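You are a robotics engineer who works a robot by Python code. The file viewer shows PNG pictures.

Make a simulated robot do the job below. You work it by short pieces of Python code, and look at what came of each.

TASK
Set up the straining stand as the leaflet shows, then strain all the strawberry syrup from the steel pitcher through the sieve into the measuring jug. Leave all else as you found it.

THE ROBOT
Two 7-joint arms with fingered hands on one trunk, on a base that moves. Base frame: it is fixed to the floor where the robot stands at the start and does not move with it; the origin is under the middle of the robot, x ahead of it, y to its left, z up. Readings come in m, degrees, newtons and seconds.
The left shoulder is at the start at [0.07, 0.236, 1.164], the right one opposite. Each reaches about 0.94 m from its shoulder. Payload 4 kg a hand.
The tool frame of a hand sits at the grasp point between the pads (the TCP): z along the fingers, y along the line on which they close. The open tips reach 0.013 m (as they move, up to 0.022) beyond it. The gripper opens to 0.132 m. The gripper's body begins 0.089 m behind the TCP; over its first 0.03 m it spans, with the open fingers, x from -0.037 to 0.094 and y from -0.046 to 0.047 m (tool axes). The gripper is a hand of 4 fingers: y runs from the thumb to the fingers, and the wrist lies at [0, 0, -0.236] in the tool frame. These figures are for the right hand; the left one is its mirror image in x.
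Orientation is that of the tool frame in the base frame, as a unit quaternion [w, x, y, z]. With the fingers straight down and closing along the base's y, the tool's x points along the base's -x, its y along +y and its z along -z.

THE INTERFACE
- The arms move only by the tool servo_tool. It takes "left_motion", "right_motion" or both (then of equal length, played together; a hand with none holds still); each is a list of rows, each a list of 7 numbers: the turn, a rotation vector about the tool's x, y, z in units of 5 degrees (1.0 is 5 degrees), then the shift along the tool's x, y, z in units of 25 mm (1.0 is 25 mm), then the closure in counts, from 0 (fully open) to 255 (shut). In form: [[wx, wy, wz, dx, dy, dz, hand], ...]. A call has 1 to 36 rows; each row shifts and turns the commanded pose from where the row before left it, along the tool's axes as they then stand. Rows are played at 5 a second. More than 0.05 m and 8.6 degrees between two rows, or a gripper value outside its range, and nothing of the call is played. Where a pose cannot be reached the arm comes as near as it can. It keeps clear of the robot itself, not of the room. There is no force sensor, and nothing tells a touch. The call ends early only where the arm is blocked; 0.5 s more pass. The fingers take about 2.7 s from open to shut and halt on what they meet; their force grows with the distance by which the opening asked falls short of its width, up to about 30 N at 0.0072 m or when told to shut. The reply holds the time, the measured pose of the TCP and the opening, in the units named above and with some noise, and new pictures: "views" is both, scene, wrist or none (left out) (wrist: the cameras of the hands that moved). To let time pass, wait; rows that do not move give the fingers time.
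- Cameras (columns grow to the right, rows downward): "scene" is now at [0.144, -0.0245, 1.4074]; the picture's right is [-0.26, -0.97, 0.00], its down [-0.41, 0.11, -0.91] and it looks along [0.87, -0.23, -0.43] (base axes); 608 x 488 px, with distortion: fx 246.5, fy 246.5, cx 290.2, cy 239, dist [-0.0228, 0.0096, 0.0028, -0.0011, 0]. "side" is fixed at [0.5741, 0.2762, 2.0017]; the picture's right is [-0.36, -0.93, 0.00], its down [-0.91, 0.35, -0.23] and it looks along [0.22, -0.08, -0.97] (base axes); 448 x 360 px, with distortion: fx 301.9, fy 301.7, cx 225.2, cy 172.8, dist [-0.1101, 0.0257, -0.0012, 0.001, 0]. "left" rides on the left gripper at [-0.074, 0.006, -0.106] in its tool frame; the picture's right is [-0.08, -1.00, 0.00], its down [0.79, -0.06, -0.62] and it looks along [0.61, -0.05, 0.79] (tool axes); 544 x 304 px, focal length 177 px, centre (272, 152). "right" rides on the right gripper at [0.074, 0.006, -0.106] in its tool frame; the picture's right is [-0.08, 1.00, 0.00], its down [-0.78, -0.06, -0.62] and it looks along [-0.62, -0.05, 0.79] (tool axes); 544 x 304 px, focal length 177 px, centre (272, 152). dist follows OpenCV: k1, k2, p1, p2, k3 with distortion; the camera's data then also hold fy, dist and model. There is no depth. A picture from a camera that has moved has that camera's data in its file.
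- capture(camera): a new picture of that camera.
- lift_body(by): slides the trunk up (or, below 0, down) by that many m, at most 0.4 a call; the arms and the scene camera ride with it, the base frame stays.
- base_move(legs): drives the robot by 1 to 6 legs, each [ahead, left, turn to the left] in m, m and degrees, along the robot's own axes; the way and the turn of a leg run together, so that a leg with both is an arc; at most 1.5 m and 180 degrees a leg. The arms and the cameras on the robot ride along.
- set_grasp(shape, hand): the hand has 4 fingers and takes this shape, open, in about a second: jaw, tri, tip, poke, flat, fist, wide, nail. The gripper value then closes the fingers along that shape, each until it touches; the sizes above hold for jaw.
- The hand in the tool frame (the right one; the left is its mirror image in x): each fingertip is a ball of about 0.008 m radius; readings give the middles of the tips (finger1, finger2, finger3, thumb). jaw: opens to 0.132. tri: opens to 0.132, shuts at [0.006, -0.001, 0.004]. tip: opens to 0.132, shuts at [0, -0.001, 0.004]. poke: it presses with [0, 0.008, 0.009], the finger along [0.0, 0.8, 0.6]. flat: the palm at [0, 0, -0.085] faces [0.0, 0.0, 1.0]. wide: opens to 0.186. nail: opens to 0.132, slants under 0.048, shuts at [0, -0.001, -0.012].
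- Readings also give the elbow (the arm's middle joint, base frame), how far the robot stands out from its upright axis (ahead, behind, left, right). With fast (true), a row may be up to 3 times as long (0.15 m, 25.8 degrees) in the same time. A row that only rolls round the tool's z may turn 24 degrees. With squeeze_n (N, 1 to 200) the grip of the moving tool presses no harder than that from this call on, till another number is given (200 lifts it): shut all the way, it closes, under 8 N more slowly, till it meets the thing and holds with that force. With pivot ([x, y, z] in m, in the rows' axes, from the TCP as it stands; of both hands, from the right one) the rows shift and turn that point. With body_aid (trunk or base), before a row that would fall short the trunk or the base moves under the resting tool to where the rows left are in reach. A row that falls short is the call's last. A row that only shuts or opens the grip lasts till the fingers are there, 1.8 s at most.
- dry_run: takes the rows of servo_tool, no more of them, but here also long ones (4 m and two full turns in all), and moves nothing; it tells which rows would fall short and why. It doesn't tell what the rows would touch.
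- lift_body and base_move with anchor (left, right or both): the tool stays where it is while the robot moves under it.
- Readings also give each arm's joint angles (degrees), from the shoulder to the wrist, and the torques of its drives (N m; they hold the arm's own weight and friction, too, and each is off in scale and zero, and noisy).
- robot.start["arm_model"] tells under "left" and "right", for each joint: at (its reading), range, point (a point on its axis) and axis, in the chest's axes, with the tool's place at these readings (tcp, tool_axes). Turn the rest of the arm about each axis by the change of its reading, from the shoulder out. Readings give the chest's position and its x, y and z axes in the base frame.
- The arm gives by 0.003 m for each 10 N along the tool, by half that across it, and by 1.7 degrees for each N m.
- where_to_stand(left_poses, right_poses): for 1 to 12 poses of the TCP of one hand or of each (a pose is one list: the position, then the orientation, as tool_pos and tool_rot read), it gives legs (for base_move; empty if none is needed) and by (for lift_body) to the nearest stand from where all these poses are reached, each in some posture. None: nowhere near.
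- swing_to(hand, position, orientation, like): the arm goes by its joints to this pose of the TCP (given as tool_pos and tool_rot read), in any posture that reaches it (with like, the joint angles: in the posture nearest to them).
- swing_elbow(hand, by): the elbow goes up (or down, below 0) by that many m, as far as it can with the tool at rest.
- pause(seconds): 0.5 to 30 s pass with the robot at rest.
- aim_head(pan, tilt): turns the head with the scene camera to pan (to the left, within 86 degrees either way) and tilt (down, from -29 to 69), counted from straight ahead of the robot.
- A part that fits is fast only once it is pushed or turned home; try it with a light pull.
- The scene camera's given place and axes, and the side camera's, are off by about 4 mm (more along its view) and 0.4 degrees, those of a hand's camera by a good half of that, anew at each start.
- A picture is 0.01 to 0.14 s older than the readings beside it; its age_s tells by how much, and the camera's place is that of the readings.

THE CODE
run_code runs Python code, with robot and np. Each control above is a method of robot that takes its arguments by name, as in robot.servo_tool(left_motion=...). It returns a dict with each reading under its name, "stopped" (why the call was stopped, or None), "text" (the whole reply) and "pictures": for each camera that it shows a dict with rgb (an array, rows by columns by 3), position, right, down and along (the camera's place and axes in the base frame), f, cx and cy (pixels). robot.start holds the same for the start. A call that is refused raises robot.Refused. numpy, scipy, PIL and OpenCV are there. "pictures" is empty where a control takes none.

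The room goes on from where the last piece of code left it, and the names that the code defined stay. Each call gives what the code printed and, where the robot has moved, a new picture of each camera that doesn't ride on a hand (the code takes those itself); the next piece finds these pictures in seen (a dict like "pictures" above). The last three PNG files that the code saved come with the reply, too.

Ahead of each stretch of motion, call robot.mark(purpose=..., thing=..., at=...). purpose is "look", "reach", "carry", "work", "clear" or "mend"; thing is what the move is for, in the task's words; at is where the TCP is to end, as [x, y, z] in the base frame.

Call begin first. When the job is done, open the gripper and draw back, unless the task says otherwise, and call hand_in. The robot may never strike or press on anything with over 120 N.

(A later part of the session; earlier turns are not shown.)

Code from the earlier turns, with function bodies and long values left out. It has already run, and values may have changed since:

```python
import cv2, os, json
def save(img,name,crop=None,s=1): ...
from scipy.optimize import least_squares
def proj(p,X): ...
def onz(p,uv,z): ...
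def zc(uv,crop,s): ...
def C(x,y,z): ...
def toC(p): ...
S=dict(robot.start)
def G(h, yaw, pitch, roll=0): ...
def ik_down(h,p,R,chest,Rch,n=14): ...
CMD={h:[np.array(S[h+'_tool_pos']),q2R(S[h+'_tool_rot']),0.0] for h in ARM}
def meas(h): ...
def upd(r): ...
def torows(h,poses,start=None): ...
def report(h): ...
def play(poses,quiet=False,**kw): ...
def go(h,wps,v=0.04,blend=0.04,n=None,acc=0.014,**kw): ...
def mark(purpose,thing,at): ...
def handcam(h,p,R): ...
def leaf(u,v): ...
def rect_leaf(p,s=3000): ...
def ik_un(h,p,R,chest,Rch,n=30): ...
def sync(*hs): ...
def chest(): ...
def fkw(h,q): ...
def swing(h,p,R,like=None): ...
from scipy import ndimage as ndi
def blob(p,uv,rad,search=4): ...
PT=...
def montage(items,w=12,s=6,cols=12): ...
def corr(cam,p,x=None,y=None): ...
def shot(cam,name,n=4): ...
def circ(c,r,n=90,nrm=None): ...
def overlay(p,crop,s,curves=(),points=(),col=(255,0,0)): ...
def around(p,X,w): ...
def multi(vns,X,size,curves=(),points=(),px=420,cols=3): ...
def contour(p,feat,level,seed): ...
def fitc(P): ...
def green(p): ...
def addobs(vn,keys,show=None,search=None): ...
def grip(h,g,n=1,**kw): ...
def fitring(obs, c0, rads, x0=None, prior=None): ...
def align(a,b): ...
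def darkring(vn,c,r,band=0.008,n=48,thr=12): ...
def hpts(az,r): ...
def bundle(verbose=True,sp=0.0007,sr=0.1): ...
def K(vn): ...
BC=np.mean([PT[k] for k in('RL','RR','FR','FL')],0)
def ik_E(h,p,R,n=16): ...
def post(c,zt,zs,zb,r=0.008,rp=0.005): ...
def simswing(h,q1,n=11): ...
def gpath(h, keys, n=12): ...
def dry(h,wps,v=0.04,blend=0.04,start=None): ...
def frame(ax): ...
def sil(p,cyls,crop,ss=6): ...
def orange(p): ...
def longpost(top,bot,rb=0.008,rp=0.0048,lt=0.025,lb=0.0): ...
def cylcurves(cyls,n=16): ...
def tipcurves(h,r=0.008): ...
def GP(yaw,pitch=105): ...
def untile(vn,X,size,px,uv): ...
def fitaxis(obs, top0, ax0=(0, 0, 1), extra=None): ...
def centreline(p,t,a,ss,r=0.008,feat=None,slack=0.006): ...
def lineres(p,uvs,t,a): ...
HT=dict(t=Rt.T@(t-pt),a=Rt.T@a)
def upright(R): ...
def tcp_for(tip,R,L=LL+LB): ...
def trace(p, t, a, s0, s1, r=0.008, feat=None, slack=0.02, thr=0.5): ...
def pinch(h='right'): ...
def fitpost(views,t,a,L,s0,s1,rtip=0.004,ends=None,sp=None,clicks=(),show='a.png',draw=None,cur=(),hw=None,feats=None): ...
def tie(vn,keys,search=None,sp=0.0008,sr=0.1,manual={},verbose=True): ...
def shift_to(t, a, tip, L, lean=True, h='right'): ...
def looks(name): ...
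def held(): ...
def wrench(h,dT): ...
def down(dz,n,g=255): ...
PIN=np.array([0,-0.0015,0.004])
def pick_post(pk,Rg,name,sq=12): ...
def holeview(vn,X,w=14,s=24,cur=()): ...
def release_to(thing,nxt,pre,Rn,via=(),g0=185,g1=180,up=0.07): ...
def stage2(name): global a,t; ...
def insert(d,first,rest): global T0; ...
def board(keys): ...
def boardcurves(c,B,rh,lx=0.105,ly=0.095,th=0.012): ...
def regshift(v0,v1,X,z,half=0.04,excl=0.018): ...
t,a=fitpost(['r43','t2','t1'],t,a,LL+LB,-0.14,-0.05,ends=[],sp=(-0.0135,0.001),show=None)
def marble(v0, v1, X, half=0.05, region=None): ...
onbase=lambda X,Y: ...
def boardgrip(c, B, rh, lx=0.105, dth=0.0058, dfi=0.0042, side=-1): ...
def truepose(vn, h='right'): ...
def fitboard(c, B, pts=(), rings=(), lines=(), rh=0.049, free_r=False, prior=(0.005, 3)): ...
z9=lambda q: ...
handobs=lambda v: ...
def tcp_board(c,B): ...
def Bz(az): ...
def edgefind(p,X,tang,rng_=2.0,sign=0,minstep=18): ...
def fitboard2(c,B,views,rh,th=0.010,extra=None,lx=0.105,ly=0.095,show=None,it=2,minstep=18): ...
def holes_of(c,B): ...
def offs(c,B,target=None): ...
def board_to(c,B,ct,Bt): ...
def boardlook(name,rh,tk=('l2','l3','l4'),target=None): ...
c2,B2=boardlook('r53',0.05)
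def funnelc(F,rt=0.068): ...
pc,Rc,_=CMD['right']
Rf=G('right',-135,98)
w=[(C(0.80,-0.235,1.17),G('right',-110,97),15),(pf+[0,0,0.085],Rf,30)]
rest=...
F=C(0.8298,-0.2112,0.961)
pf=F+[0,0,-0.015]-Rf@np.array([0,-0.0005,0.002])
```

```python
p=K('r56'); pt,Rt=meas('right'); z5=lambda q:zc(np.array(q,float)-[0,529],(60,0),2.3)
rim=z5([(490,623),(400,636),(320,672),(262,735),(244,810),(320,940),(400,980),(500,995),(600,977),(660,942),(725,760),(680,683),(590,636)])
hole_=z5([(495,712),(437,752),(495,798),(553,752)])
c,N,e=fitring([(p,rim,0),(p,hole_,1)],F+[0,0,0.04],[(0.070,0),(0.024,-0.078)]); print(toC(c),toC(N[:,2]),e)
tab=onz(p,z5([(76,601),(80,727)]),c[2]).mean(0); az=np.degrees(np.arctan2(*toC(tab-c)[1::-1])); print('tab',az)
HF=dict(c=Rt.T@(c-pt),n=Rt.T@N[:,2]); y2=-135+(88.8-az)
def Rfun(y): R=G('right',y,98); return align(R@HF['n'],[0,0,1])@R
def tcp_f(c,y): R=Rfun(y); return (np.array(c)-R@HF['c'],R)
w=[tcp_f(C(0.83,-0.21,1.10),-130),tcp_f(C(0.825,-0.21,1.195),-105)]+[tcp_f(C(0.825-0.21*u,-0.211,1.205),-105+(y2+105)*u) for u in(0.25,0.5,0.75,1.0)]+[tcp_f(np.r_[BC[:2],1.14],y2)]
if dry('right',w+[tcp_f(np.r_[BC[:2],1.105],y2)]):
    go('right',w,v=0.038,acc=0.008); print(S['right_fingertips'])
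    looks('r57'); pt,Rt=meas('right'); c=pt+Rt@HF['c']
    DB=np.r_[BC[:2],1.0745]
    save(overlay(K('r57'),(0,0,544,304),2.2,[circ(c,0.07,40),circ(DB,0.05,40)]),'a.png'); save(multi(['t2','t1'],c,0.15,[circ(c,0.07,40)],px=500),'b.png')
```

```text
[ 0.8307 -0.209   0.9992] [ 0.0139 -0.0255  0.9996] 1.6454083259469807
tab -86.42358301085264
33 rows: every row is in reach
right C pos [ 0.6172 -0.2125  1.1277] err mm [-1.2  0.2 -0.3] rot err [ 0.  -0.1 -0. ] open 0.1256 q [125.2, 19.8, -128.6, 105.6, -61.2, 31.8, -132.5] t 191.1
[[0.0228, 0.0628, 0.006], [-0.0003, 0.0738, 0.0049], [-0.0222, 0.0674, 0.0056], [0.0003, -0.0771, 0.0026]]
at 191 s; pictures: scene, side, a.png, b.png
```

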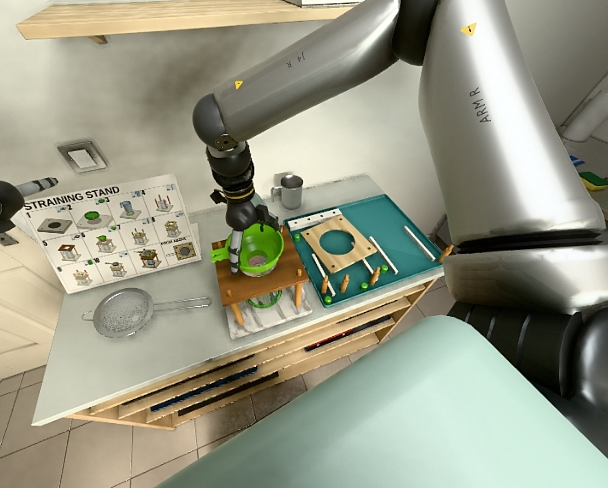

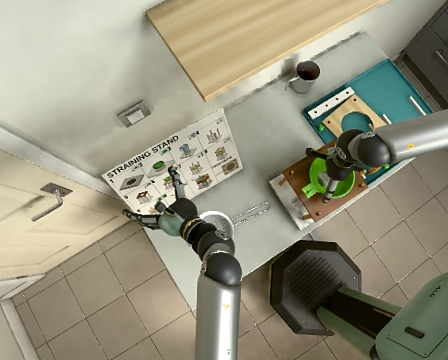

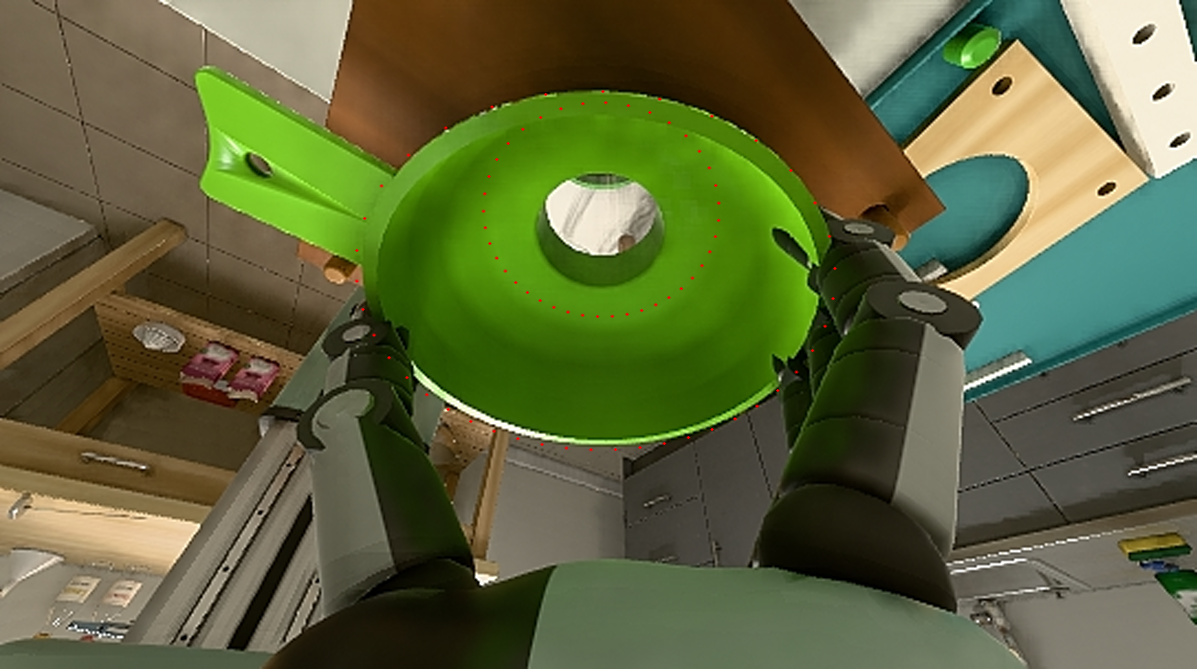

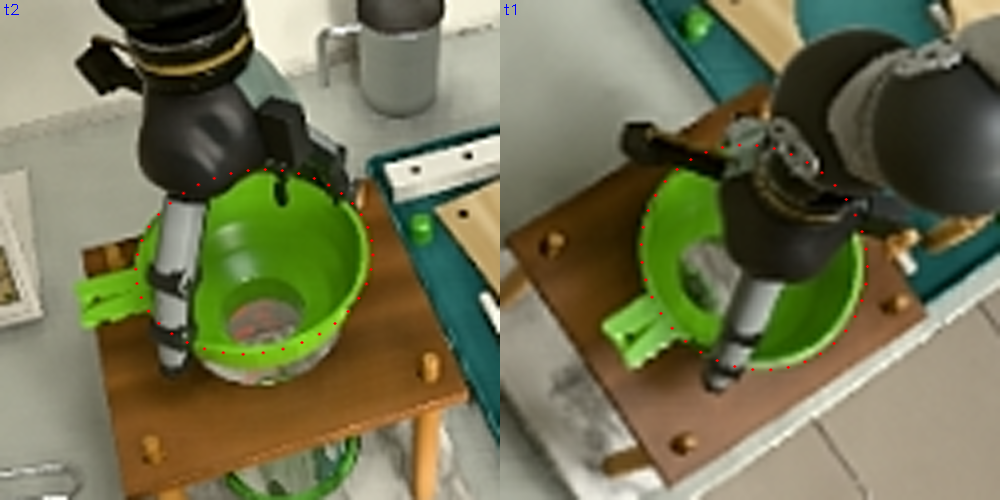

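```python
F0=C(0.8302,-0.2108,0.961)
def maxr(vn,depth):
    p=K(vn); a=p['rgb'].astype(float); m=(a[...,1]-a[...,2])/(a[...,1]+a[...,2]+1); H,W=m.shape
    for r_ in np.arange(0.07,0.02,-0.0005):
        u=proj(p,circ(F0-[0,0,depth],r_,72)); u=u[(u[:,0]>0)&(u[:,0]<W-1)&(u[:,1]>0)&(u[:,1]<H-1)]
        v=ndi.map_coordinates(m,u[:,::-1].T,order=1); lum=ndi.map_coordinates(a.mean(2),u[:,::-1].T,order=1)
        if ((v<0.3)&(lum>70)).sum()<=1: return round(r_,4)
for v in('lf','r34','r38','sc1'): print(v,[(d,maxr(v,d)) for d in(0.02,0.03,0.035,0.04,0.045,0.05)])
p=K('r57'); rim=zc([(600,90),(500,105),(420,150),(375,210),(362,270),(430,392),(510,432),(600,445),(700,428),(770,390),(828,225),(780,160),(700,110)],(0,0),2.2)
hl=zc([(603,174),(546,214),(602,256),(657,214)],(0,0),2.2)
c,N,e=fitring([(p,rim,0),(p,hl,1)],c,[(0.070,0),(0.0245,-0.078)]); print(toC(c),toC(N[:,2]),e,toC(BC))
```

```text
lf [(0.02, np.float64(0.061)), (0.03, np.float64(0.058)), (0.035, np.float64(0.056)), (0.04, np.float64(0.054)), (0.045, np.float64(0.0495)), (0.05, None)]
r34 [(0.02, np.float64(0.0585)), (0.03, np.float64(0.061)), (0.035, np.float64(0.0545)), (0.04, np.float64(0.0535)), (0.045, np.float64(0.051)), (0.05, np.float64(0.041))]
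r38 [(0.02, np.float64(0.0615)), (0.03, np.float64(0.0585)), (0.035, np.float64(0.0575)), (0.04, np.float64(0.055)), (0.045, np.float64(0.0505)), (0.05, np.float64(0.0435))]
sc1 [(0.02, np.float64(0.061)), (0.03, np.float64(0.057)), (0.035, np.float64(0.055)), (0.04, np.float64(0.053)), (0.045, np.float64(0.0505)), (0.05, np.float64(0.047))]
[ 0.6138 -0.214   1.1375] [ 0.003  -0.0085  1.    ] 1.4398125294916282 [ 0.6148 -0.2132  0.907 ]
at 191 s; pictures: none, as the robot has not moved
```

```python
T0=np.array(S['right_joint torques']); pc,Rc,_=CMD['right']
go('right',[(pc+C(0.001,0.0008,-0.021),Rc)],v=0.008,acc=0.004); print(S['right_fingertips'],wrench('right',np.array(S['right_joint torques'])-T0))
looks('r58')
save(np.vstack([overlay(K(v),(60,0,480,230),2.2) for v in('r57','r58')]),'a.png')
```

```text
right C pos [ 0.6163 -0.2128  1.108 ] err mm [-3.1 -0.9  1. ] rot err [ 0.3 -0.1 -0.1] open 0.1256 q [122.9, 19.6, -129.2, 105.3, -60.1, 29.6, -132.2] t 192.4
[[0.0228, 0.0628, 0.006], [-0.0003, 0.0738, 0.0049], [-0.0222, 0.0674, 0.0056], [0.0003, -0.0771, 0.0026]] [-1.1959 -1.7775  3.8566]
at 192 s; pictures: scene, side, a.png
```

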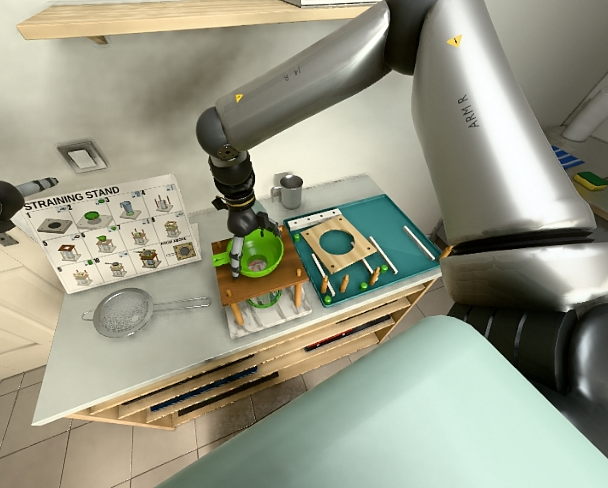

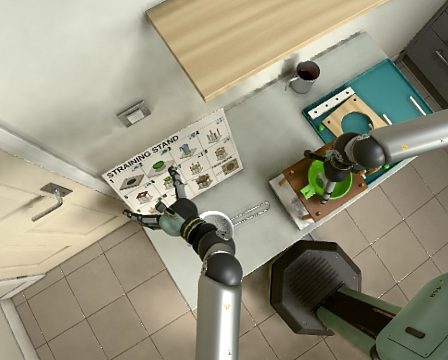

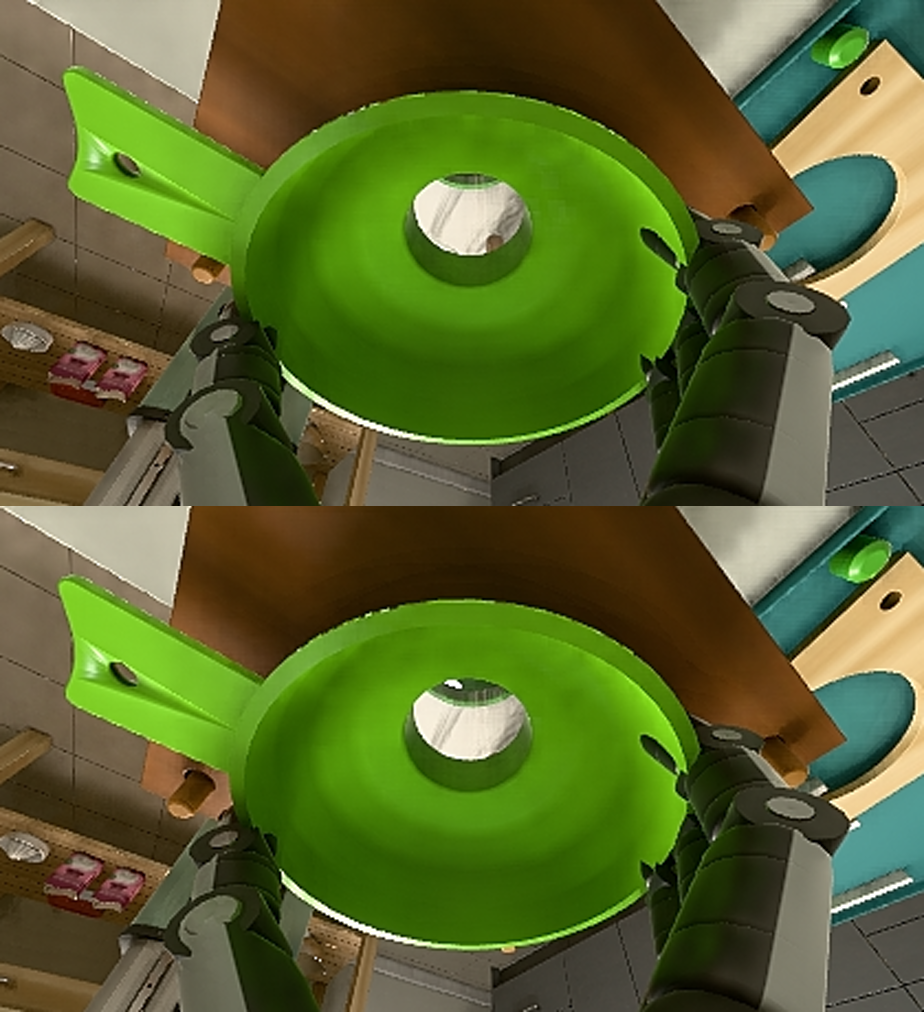

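```python
pc,Rc,_=CMD['right']; mark('clear','funnel',pc+[0,0,0.07])
grip('right',45,1)
go('right',[(pc+[0,0,0.075],Rc,35)],v=0.03)
looks('r59'); FT=np.r_[BC[:2],1.118]
save(multi(['r59','t2','t1'],FT,0.12,[circ(FT,0.07,40)],px=430),'b.png')
SP={'s1':C(0.5605,-0.392,0.955),'s2':C(0.5435,-0.453,0.955),'s3':C(0.5345,-0.553,0.955),'s4':C(0.528,-0.822,0.955)}
CAP={'c1':C(0.7935,-0.395,0.903),'c2':C(0.525,-0.393,0.903),'c3':C(0.5285,-0.521,0.903),'c4':C(0.563,-0.620,0.903)}
def shortpost(t,a=np.array([0,0,1.]),L=0.07,r=0.008,lt=0.022): return [(t-a*L,t,r,r),(t,t+a*lt,0.0048,0.0048)]
cv=sum([cylcurves(shortpost(x),12) for x in SP.values()],[])+sum([[circ(x,0.009,12),circ(x-[0,0,0.019],0.011,12)] for x in CAP.values()],[])
save(np.vstack([overlay(K('r50'),(305,50,485,130),6.5,cv),overlay(K('sc0'),(315,262,460,342),1170/145,cv)[:,:1170]]),'a.png')
```

```text
open 0.1538 [[0.023, 0.0849, -0.0013], [0.0002, 0.0856, -0.0013], [-0.0226, 0.0834, -0.0009], [0.0003, -0.0875, -0.0034]] t 194.2
right C pos [ 0.6198 -0.2129  1.1816] err mm [ 0.4 -1.  -0.4] rot err [ 0.1 -0.  -0.2] open 0.1597 q [130.5, 20.1, -126.6, 104.4, -65.2, 37.9, -134.8] t 195.7
at 196 s; pictures: scene, side, b.png, a.png
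```

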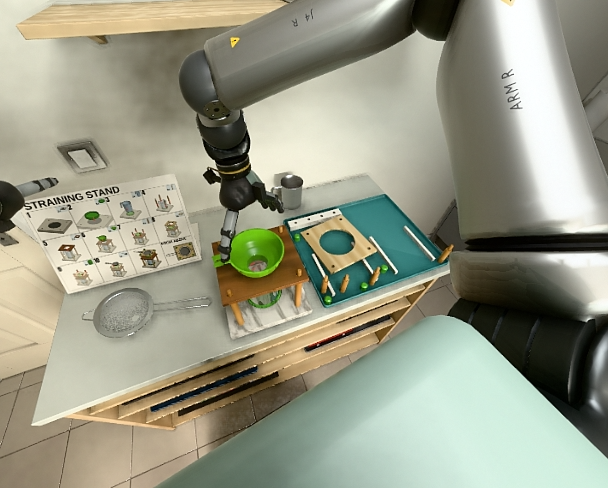

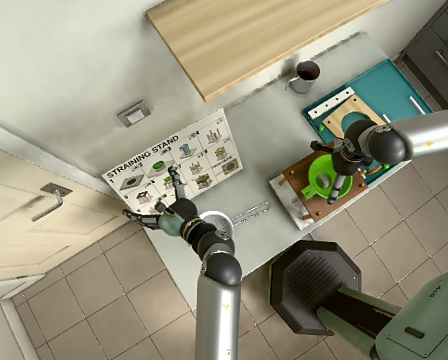

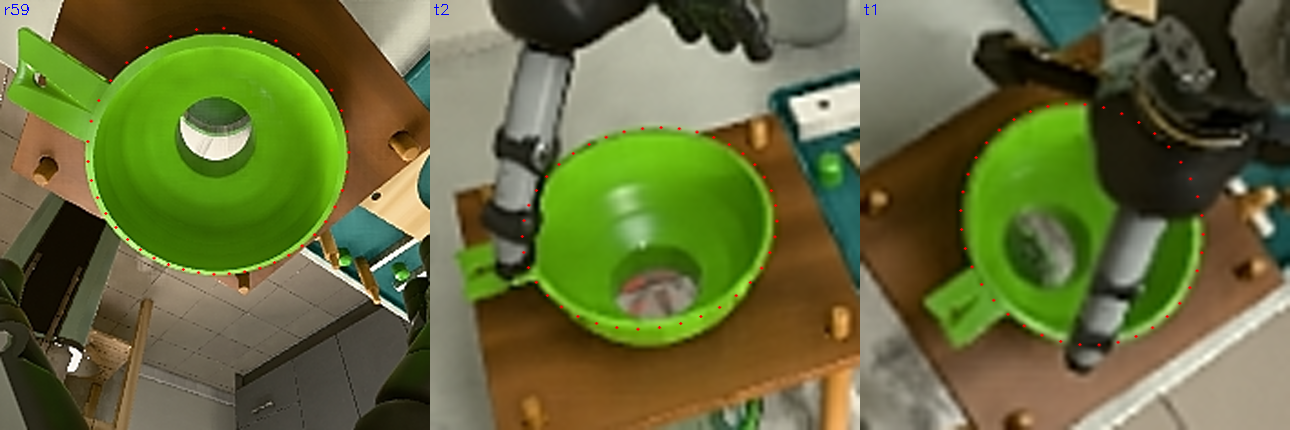

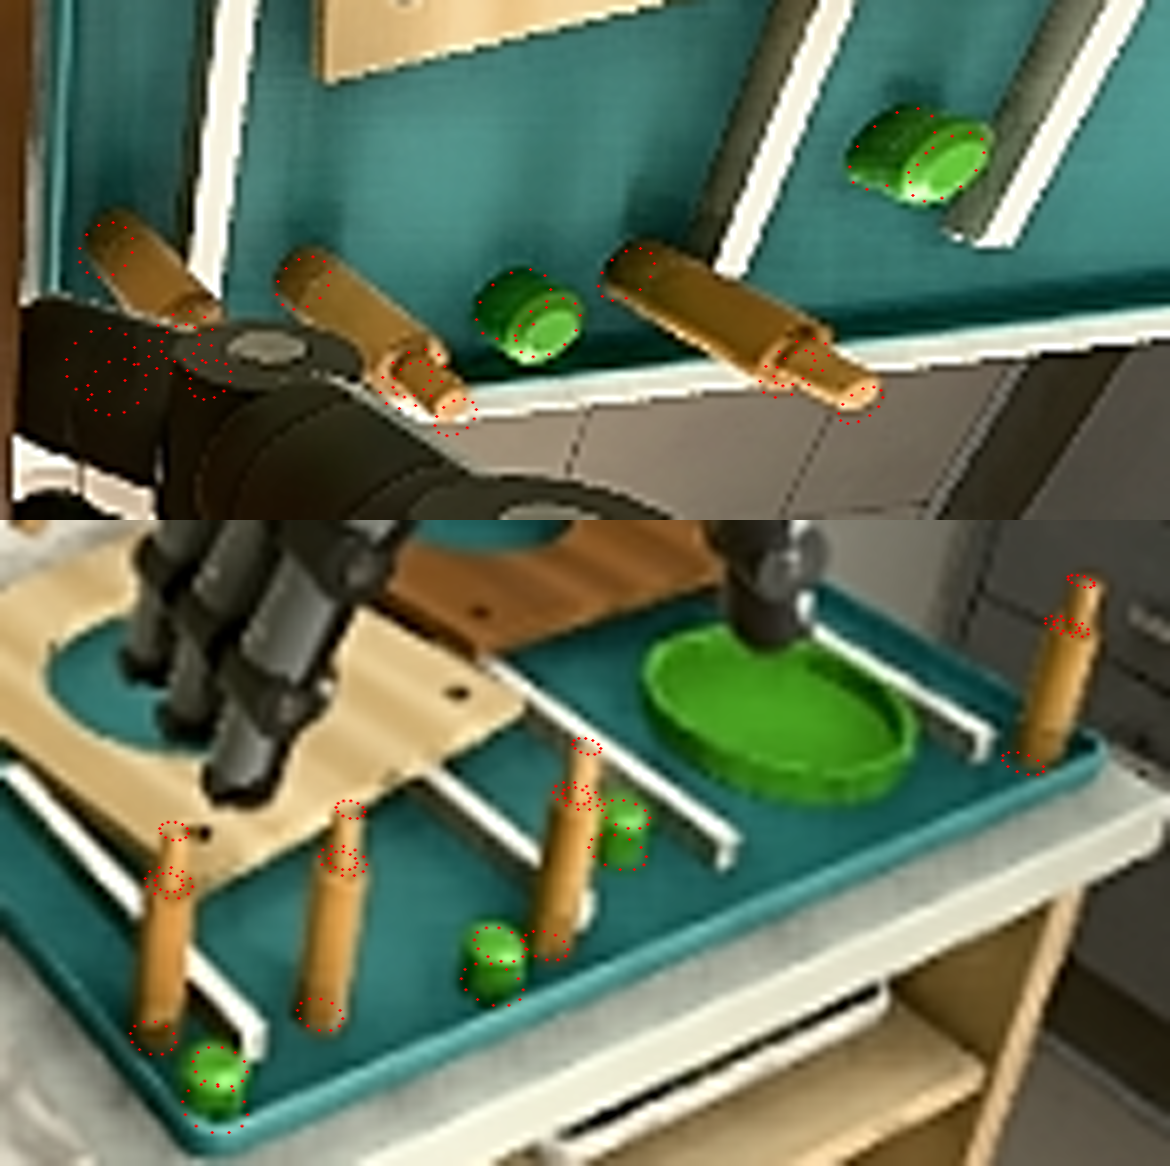

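```python
SP={'s1':C(0.5618,-0.3925,0.953),'s2':C(0.5447,-0.4535,0.953),'s3':C(0.5357,-0.554,0.953),'s4':C(0.528,-0.828,0.953)}
SL=0.069
r=upd(robot.set_grasp(shape='tip',hand='right')); CMD['right'][2]=0
Rg=GP(-90); pk=SP['s1']-[0,0,0.012]; pre=pk-Rg@PIN+[0,0,0.06]
w=[(C(0.60,-0.30,1.18),G('right',-5,100),50),(C(0.58,-0.39,1.16),G('right',-50,102),110),(C(0.565,-0.41,1.09),GP(-85),160),(pre,Rg,175)]
hole=np.r_[PT['RL'][:2],1.0745]
rest=[(pk-Rg@PIN,Rg),(pre+[0,0,0.03],Rg),(C(0.60,-0.39,1.2),GP(-100)),(C(0.68,-0.16,1.2),GP(-160)),(hole+[0,0,0.06],GP(-170))]
if dry('right',w+rest):
    mark('reach','first short post',pk-Rg@PIN); go('right',w,blend=0.05)
    p=shot('right','r60',4)
    cv=sum([cylcurves(shortpost(x,L=SL),12) for x in SP.values()],[])
    save(overlay(p,(130,0,430,200),4,cv+tipcurves('right')),'a.png')
shot('scene','sc8',8); shot('side','sd8',8);
```

```text
36 rows: every row is in reach
right C pos [ 0.5594 -0.3928  1.0038] err mm [-1.1  0.8 -1.1] rot err [-0.1 -0.1  0.1] open 0.0433 q [102.5, 72.1, -119.8, 121.1, -62.1, 5.1, -35.6] t 202.3
at 202 s; pictures: scene, side, a.png
```

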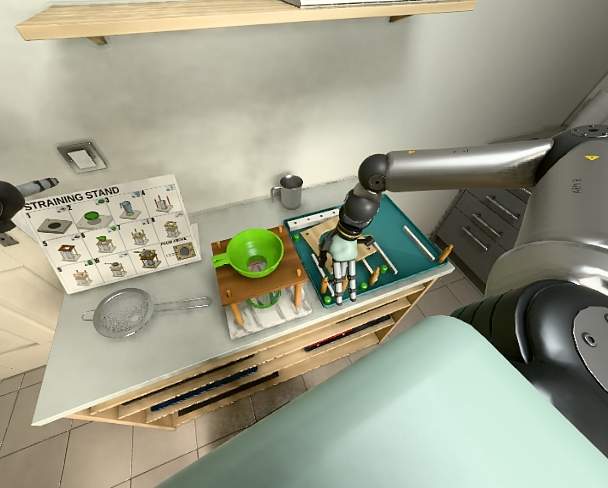

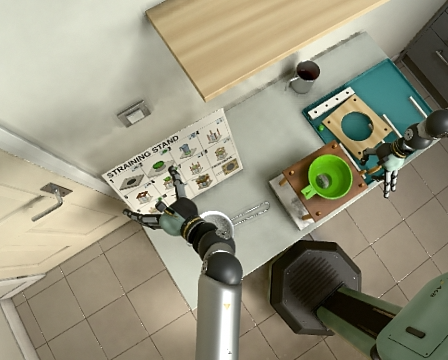

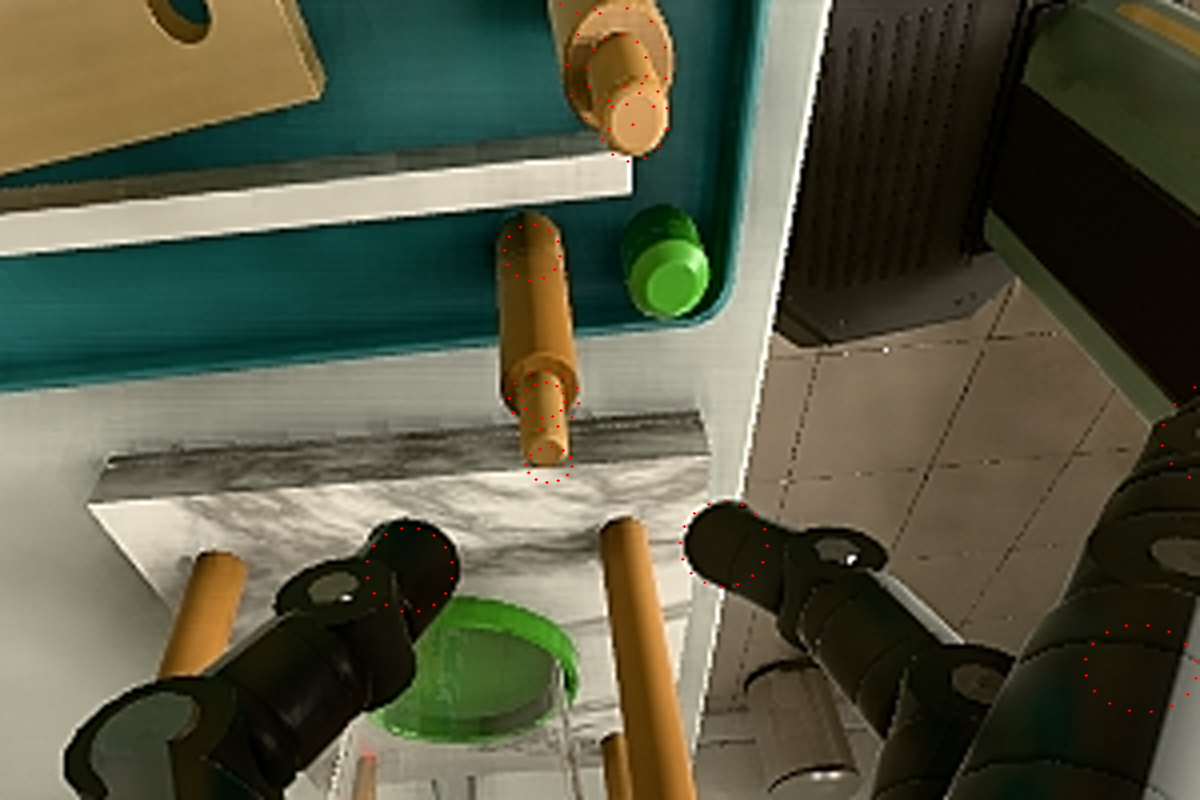

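```python
p=K('r60'); z6=lambda q:zc(q,(130,0),4)
def vert(p,foot,uvs,z0=0.884):
    X=onz(p,foot,z0); out=[]
    for uv in uvs:
        s=least_squares(lambda z:proj(p,np.r_[X[:2],z])[0]-uv,[0.95]); out.append((round(s.x[0],4),np.round(s.fun,1)))
    return X,out
X,o=vert(p,z6((529,247)),[z6((540,386)),z6((545,450))]); print(toC(X),o)
print('s2',toC(onz(p,z6((619,62)),o[0][0])),toC(onz(p,z6((637,120)),o[1][0])),'cap2',toC(onz(p,z6((661,243)),0.884)),vert(p,z6((661,243)),[z6((671,287))]))
ZS=o[0][0]; SL=ZS-0.884; SLT=o[1][0]-ZS
SP['s1']=np.r_[X[:2],ZS]
def pick_short(top,Rg,name,sq=10):
    pk=top-[0,0,0.012]; tg=pk-Rg@PIN
    go('right',[(tg+[0,0,0.03],Rg,185),(tg,Rg,195)],v=0.025,acc=0.008)
    shot('right',name+'a',2)
    grip('right',255,1,squeeze_n=sq); shot('right',name+'b',2)
    HT.update(t=Rg.T@(top-tg),a=Rg.T@[0,0,1.])
    save(np.hstack([overlay(K(name+v),(215,50,335,200),4,cylcurves(shortpost(top,L=SL,lt=SLT),12)) for v in'ab']),'b.png')
    return tg
tg=pick_short(SP['s1'],Rg,'s1')
```

```text
[ 0.5625 -0.3942  0.884 ] [(np.float64(0.9499), array([-0.1,  0. ])), (np.float64(0.9723), array([-0.2,  0. ]))]
s2 [ 0.544  -0.4539  0.9499] [ 0.544  -0.453   0.9723] cap2 [ 0.5245 -0.3919  0.884 ] (array([ 0.5897, -0.2846,  0.884 ]), [(np.float64(0.9079), array([ 0.8, -0.3]))])
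right C pos [ 0.5609 -0.3949  0.9423] err mm [-0.4  0.4  0.5] rot err [-0.1 -0.1  0.1] open 0.0318 q [97.0, 68.6, -125.3, 115.9, -52.7, 1.6, -39.2] t 203.8
open 0.0141 [[0.0232, 0.0928, -0.0037], [0.0005, 0.012, 0.0051], [-0.0232, 0.0895, -0.002], [-0.0001, -0.0165, 0.0025]] t 205.5
at 206 s; pictures: scene, side, b.png
```

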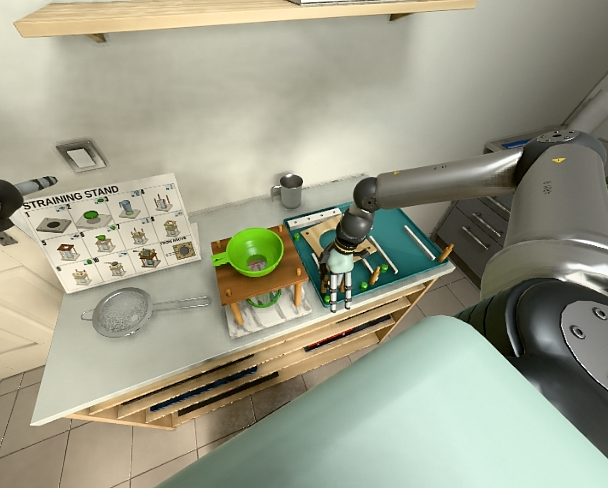

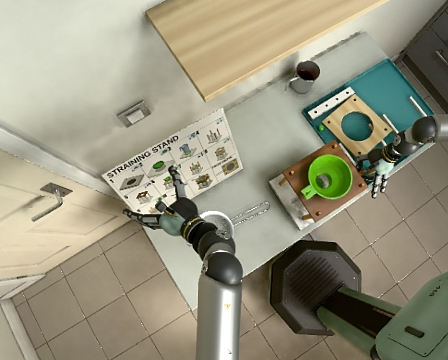

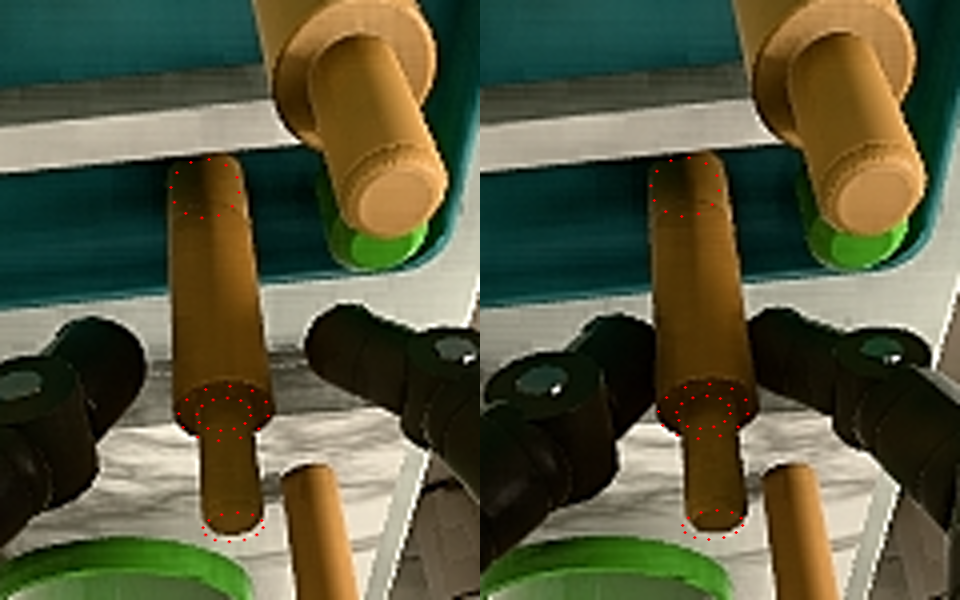

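```python
ZD=1.0745; ZPT=ZD+0.0185
def sfoot(X,R): return (tcp_for(X,R,SL),R)
def top_of(k,z): return np.r_[PT[k][:2],z]
def carry_short(k,vias,yaw,name,thing):
    global hole,t,a
    pc,Rc,_=CMD['right']; Rb=upright(GP(yaw)); hole=top_of(k,ZD)
    w=[(pc+[0,0,0.11],Rc)]+[sfoot(C(*x),upright(GP(y))) for x,y in vias]+[sfoot(top_of(k,ZPT+0.045),Rb),sfoot(top_of(k,ZPT+0.016),Rb)]
    if dry('right',w+[sfoot(top_of(k,ZD-0.004),Rb)]):
        mark('carry',thing,sfoot(hole,Rb)[0]); go('right',w,v=0.033,acc=0.008,blend=0.045); print(S['right_fingertips'])
        looks(name); t,a=held(); shortview(name)
def pincurves(k): return [circ(top_of(k,ZD),0.006,16),circ(top_of(k,ZPT),0.004,12)]
def shortview(name,k=None,fn='a.png'):
    cv=cylcurves(shortpost(t,a,SL,0.0085,SLT),14)+[circ(hole,0.006,16),circ(np.r_[hole[:2],ZPT],0.004,12)]
    A=overlay(K(name),(225,25,315,195),4,cv); B=overlay(K(name),(225,25,315,195),4); Cc=multi(['t2','t1'],np.r_[hole[:2],ZPT+0.01],0.045,cv,px=340,cols=1)
    save(np.hstack([A,np.clip(255*(B/255.)**0.7,0,255).astype(np.uint8),Cc]),fn)
carry_short('RL',[((0.575,-0.39,1.14),-100),((0.66,-0.20,1.145),-150)],-170,'r61','first short post')
```

```text
22 rows: every row is in reach
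right C pos [ 0.6873 -0.1263  1.1667] err mm [-2.8  2.3 -0.1] rot err [ 0.1 -0.2  0.1] open 0.0142 q [115.8, 21.2, -108.4, 102.8, -70.1, 6.9, 79.1] t 211.9
[[0.0232, 0.0771, 0.0041], [0.0005, 0.012, 0.0051], [-0.0228, 0.0779, 0.0035], [-0.0001, -0.0165, 0.0025]]
at 212 s; pictures: scene, side, a.png
```

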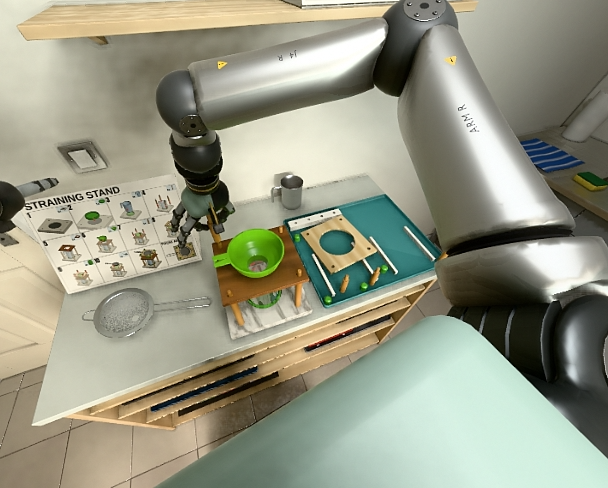

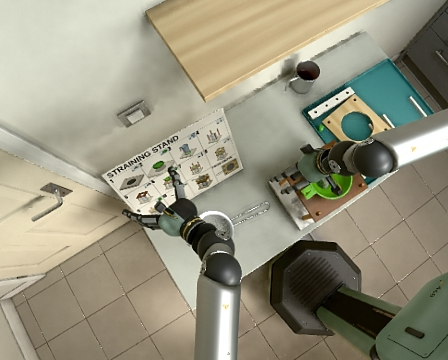

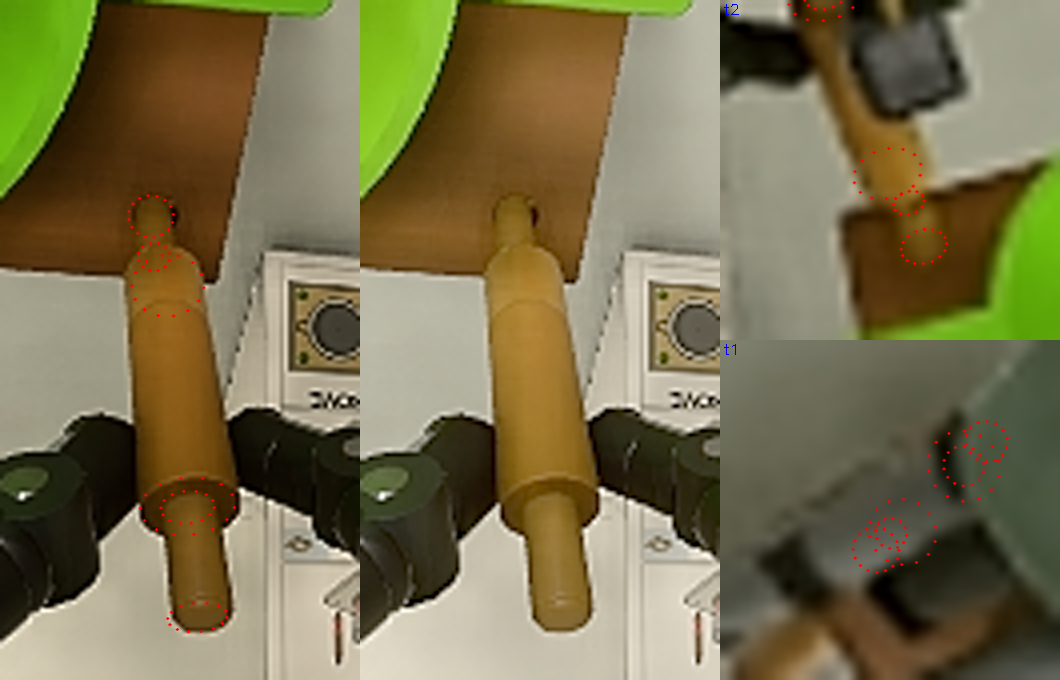

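```python
def cylsamples(p,t,a,parts):
    # returns functions' data: (s along axis, radial unit angle, radius, kind)
    out=[]; v=p['position']-t; e1=v-a*(v@a); e1/=np.linalg.norm(e1); e2=np.cross(a,e1)
    for kind,s0,s1,r,angs in parts:
        if kind=='side':
            for s_ in np.linspace(s0,s1,angs):
                for sg in(-1,1): out.append((s_,sg*np.pi/2*0.97,r,0))
        else:
            for an in angs: out.append((s0,np.radians(an),r,1))
    return np.array(out)
def cylpts(p,t,a,Q):
    v=p['position']-t; e1=v-a*(v@a); e1/=np.linalg.norm(e1); e2=np.cross(a,e1); c,s_=np.cos(Q[:,1:2]),np.sin(Q[:,1:2])
    X=t+Q[:,:1]*a+Q[:,2:3]*(c*e1+s_*e2); T=np.where(Q[:,3:]>0,-s_*e1+c*e2,a[None]); return X,T
def fitcyl(vparts,t,a,prior,it=3,free_r=False,minstep=10,rng0=2.5):
    dr=0.0
    for k in range(it):
        D={}
        for v,parts in vparts.items():
            p=K(v); Q=cylsamples(p,t,a,parts); Q2=Q.copy(); Q2[:,2]+=dr; X,T=cylpts(p,t,a,Q2); E=[edgefind(p,x,tt,rng0 if k==0 else 1.3,minstep=minstep) for x,tt in zip(X,T)]; ok=[e is not None for e in E]
            if sum(ok): D[v]=(p,Q[ok],np.array([e for e in E if e is not None]))
        F=frame(a)
        def un(x): b=F@np.r_[x[3],x[4],1]; return x[:3],b/np.linalg.norm(b)
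        def f(x,det=False):
            t_,a_=un(x); res={}
            for v,(p,Q,U) in D.items():
                Q2=Q.copy(); Q2[:,2]+=x[5]; X,T=cylpts(p,t_,a_,Q2); u=proj(p,X); d=proj(p,X+T*0.001)-u; d/=np.linalg.norm(d,axis=1)[:,None]; e=U-u; res[v]=(e[:,0]*d[:,1]-e[:,1]*d[:,0])/0.3
            if det: return res
            rr=np.concatenate(list(res.values())); rr=np.sign(rr)*np.sqrt(np.log1p(rr**2))*0.6
            return np.r_[rr,prior(t_,a_),x[5]/(0.001 if free_r else 0.00015)]
        s=least_squares(f,np.r_[t,0,0,dr],x_scale=[0.001]*3+[0.01]*2+[0.0003]); t,a=un(s.x); dr=s.x[5]
    print({v:(len(r),round(float(np.median(np.abs(r))*0.3),2)) for v,r in f(s.x,True).items()},'dr %.2f'%(dr*1000))
    fitcyl.last=D
    return t,a
RS=0.008
def shortparts(r=None,L=None): 
    r=r or RS; L=L or SL
    return [('side',-L+0.003,-0.022,r,12),('arc',-L,0,r,np.linspace(-65,65,11)),('arc',0,0,r,np.r_[np.linspace(-75,75,11),100,115,-100,-115]),('side',0.009,SLT-0.003,0.0047,5)]
def showedges(v,crop,s,cv=()):
    im=overlay(K(v),crop,s,cv); im=np.clip(255*(im/255.)**0.75,0,255).astype(np.uint8)
    for u in fitcyl.last[v][2]: q=(u-crop[:2]+0.5)*s-0.5; cv2.circle(im,(int(q[0]),int(q[1])),2,(0,80,255),-1)
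    return im
# size check on the standing post
t0,a0=fitcyl({'s1a':shortparts(),'r60':shortparts()},SP['s1'],np.array([0,0,1.]),lambda t,a:np.r_[a[:2]/0.002,(t[2]-SL-0.884)/0.001],free_r=True); print(toC(t0))
A=showedges('s1a',(245,75,310,195),5,cylcurves(shortpost(t0,a0,SL,RS,SLT),14))
def inhand(v,t,a,s_=-0.012):
    pc_=pinch(); pt,Rt=meas('right')
    def pr(t_,a_): d=pc_-t_; o=Rt.T@(t_+a_*(d@a_)-pc_); return np.r_[(o[0]+0.0008)/0.001,(d@a_-s_)/0.001]
    t,a=fitcyl({v:shortparts()},t,a,pr); d=pc_-t
    print('foot',toC(t-a*SL),'lean',np.round(np.degrees(toC(a)[:2]),1),'pinch off',np.round(Rt.T@(t+a*(d@a)-pc_)*1000,1),'s %.4f'%(d@a),'foot in tool',Rt.T@(t-a*SL-pt)); HT.update(t=Rt.T@(t-pt),a=Rt.T@a); return t,a
t,a=inhand('r61',t,a)
save(np.hstack([A,showedges('r61',(245,65,310,185),5,cylcurves(shortpost(t,a,SL,RS,SLT),14)),np.clip(255*(overlay(K('r61'),(248,66,278,96),20,pincurves('RL'))/255.)**0.7,0,255).astype(np.uint8)]),'a.png')
```

```text
{'s1a': (54, 0.27), 'r60': (45, 0.18)} dr 1.04
[ 0.5625 -0.395   0.9502]
{'r61': (51, 0.22)} dr 0.33
foot [ 0.6862 -0.1281  1.1089] lean [1.9 1.1] pinch off [ 0.4  1.2 -0. ] s -0.0119 foot in tool [ 0.0166 -0.0045  0.0553]
at 212 s; pictures: a.png
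```

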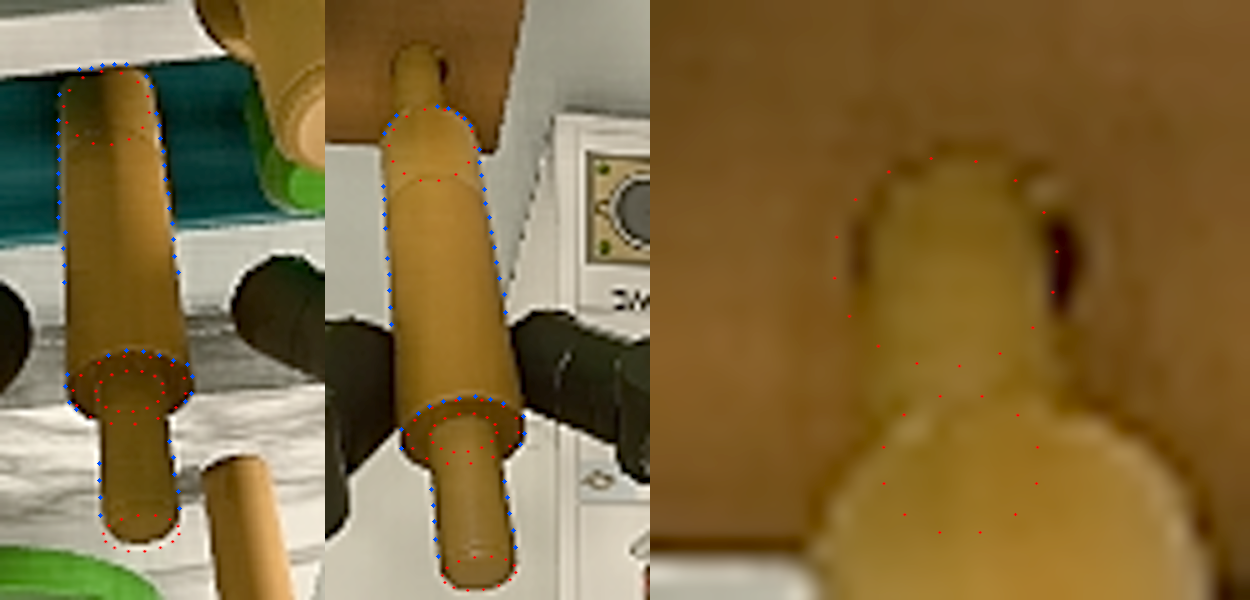

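```python
RS=0.009
t,a=inhand('r61',t,a)
def pinfoot(v,uv,z): X=onz(K(v),uv,z); return X
pf_=pinfoot('r61',zc((311,258),(248,66),20),ZD); print('pin',toC(pf_),'model',toC(hole))
pn,Rn=shift_to(t,a,np.r_[pf_[:2],ZPT+0.005],SL)
go('right',[(pn,Rn)],v=0.01,acc=0.005)
looks('r62'); t,a=held(); t,a=inhand('r62',t,a)
def finalview(v,k_hole,zf,L,r=0.009,fn='a.png'):
    p=K(v); cr=around(p,t-a*L+[0,0,-0.008],20); ft=t-a*L
    cv=[circ(np.r_[ft[:2],zf],0.0049,20),circ(ft,r,24)]
    g=lambda im:np.clip(255*(im/255.)**0.7,0,255).astype(np.uint8)
    save(np.hstack([g(overlay(p,cr,13)),g(overlay(p,cr,13,cv)),multi(['t2','t1'],ft,0.035,[circ(ft,r,16),circ(np.r_[ft[:2],zf],0.005,12)],px=260,cols=1)]),fn); return cr
cr=finalview('r62',hole,ZD,SL); print(cr)
```

```text
{'r61': (54, 0.13)} dr 0.14
foot [ 0.6869 -0.1286  1.109 ] lean [1.9 1.5] pinch off [-0.3  1.   0.2] s -0.0120 foot in tool [ 0.0159 -0.0051  0.0553]
pin [ 0.691  -0.1289  1.0745] model [ 0.6914 -0.1297  1.0745]
right C pos [ 0.6897 -0.13    1.1551] err mm [-2.6  0.4 -0.8] rot err [ 0.  -0.2  0. ] open 0.0142 q [114.5, 22.9, -108.7, 105.3, -68.2, 3.0, 80.1] t 212.8
{'r62': (50, 0.14)} dr 0.15
foot [ 0.691  -0.1299  1.0974] lean [0. 0.] pinch off [-0.4  1.9  0.3] s -0.0121 foot in tool [ 0.0159 -0.0042  0.0553]
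(244, 69, 284, 109)
at 213 s; pictures: scene, side, a.png
```

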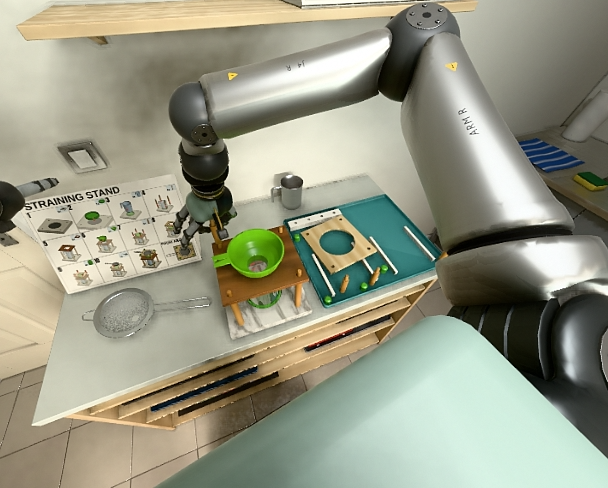

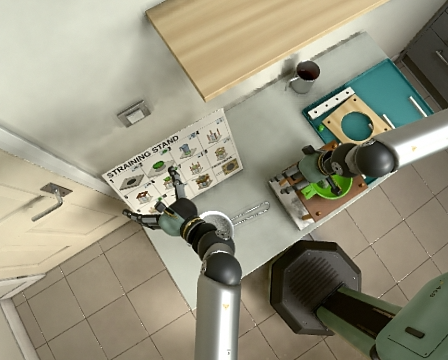

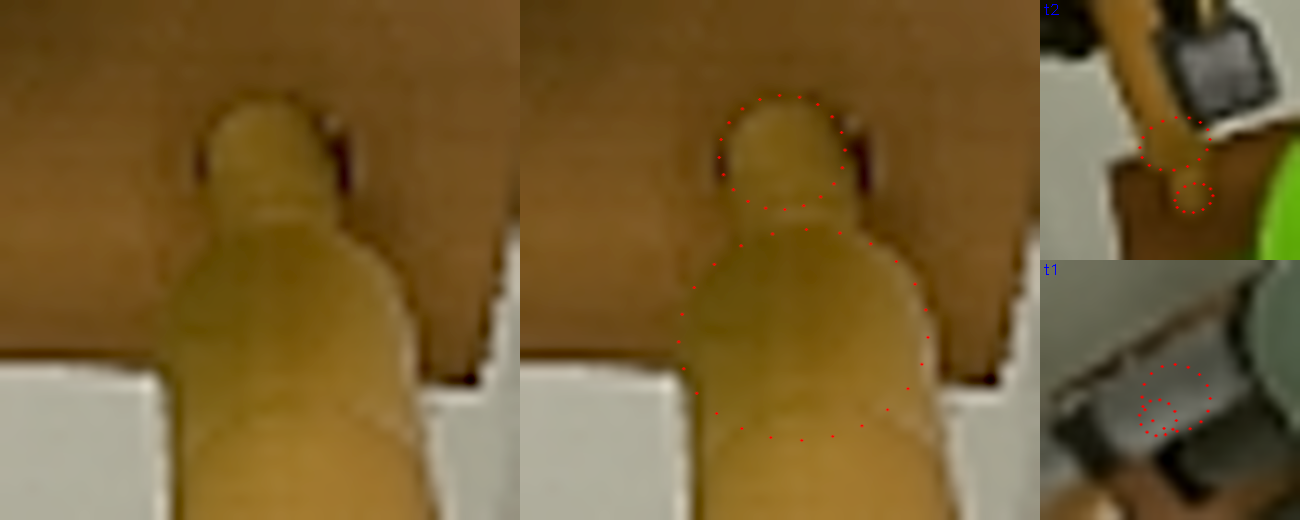

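```python
mark('work','first short post',CMD['right'][0]-[0,0,0.025])
ok=insert(CMD['right'][1][:,1]*0.0004,0.011,0.015)
looks('r63'); t,a=held(); t,a=inhand('r63',t,a); shortview('r63')
```

```text
right C pos [ 0.6906 -0.1288  1.1449] err mm [-1.6  1.2  0. ] rot err [ 0.  -0.2  0. ] open 0.0142 q [113.3, 22.8, -109.3, 105.1, -67.5, 1.7, 79.9] t 214.3
force [ 0.1177  0.103  -0.4051] [[0.0232, 0.0771, 0.0041], [0.0005, 0.012, 0.0051], [-0.0228, 0.0779, 0.0035], [-0.0001, -0.0165, 0.0025]]
right C pos [ 0.6911 -0.1288  1.1327] err mm [-1.1  1.2  2.8] rot err [ 0.2 -0.4  0.1] open 0.0146 q [113.0, 22.5, -110.9, 105.2, -65.7, 0.8, 80.1] t 215.5
[[0.0232, 0.0771, 0.0041], [0.0005, 0.012, 0.0051], [-0.0228, 0.0779, 0.0035], [-0.0003, -0.0159, 0.0024]] force [ 1.3509 -0.2217  8.1413]
{'r63': (41, 0.15)} dr 0.24
foot [ 0.6938 -0.1299  1.0761] lean [-0.6  0.2] pinch off [-0.9  0.5  0.3] s -0.0130 foot in tool [ 0.0146 -0.0056  0.0545]
at 215 s; pictures: scene, side, a.png
```

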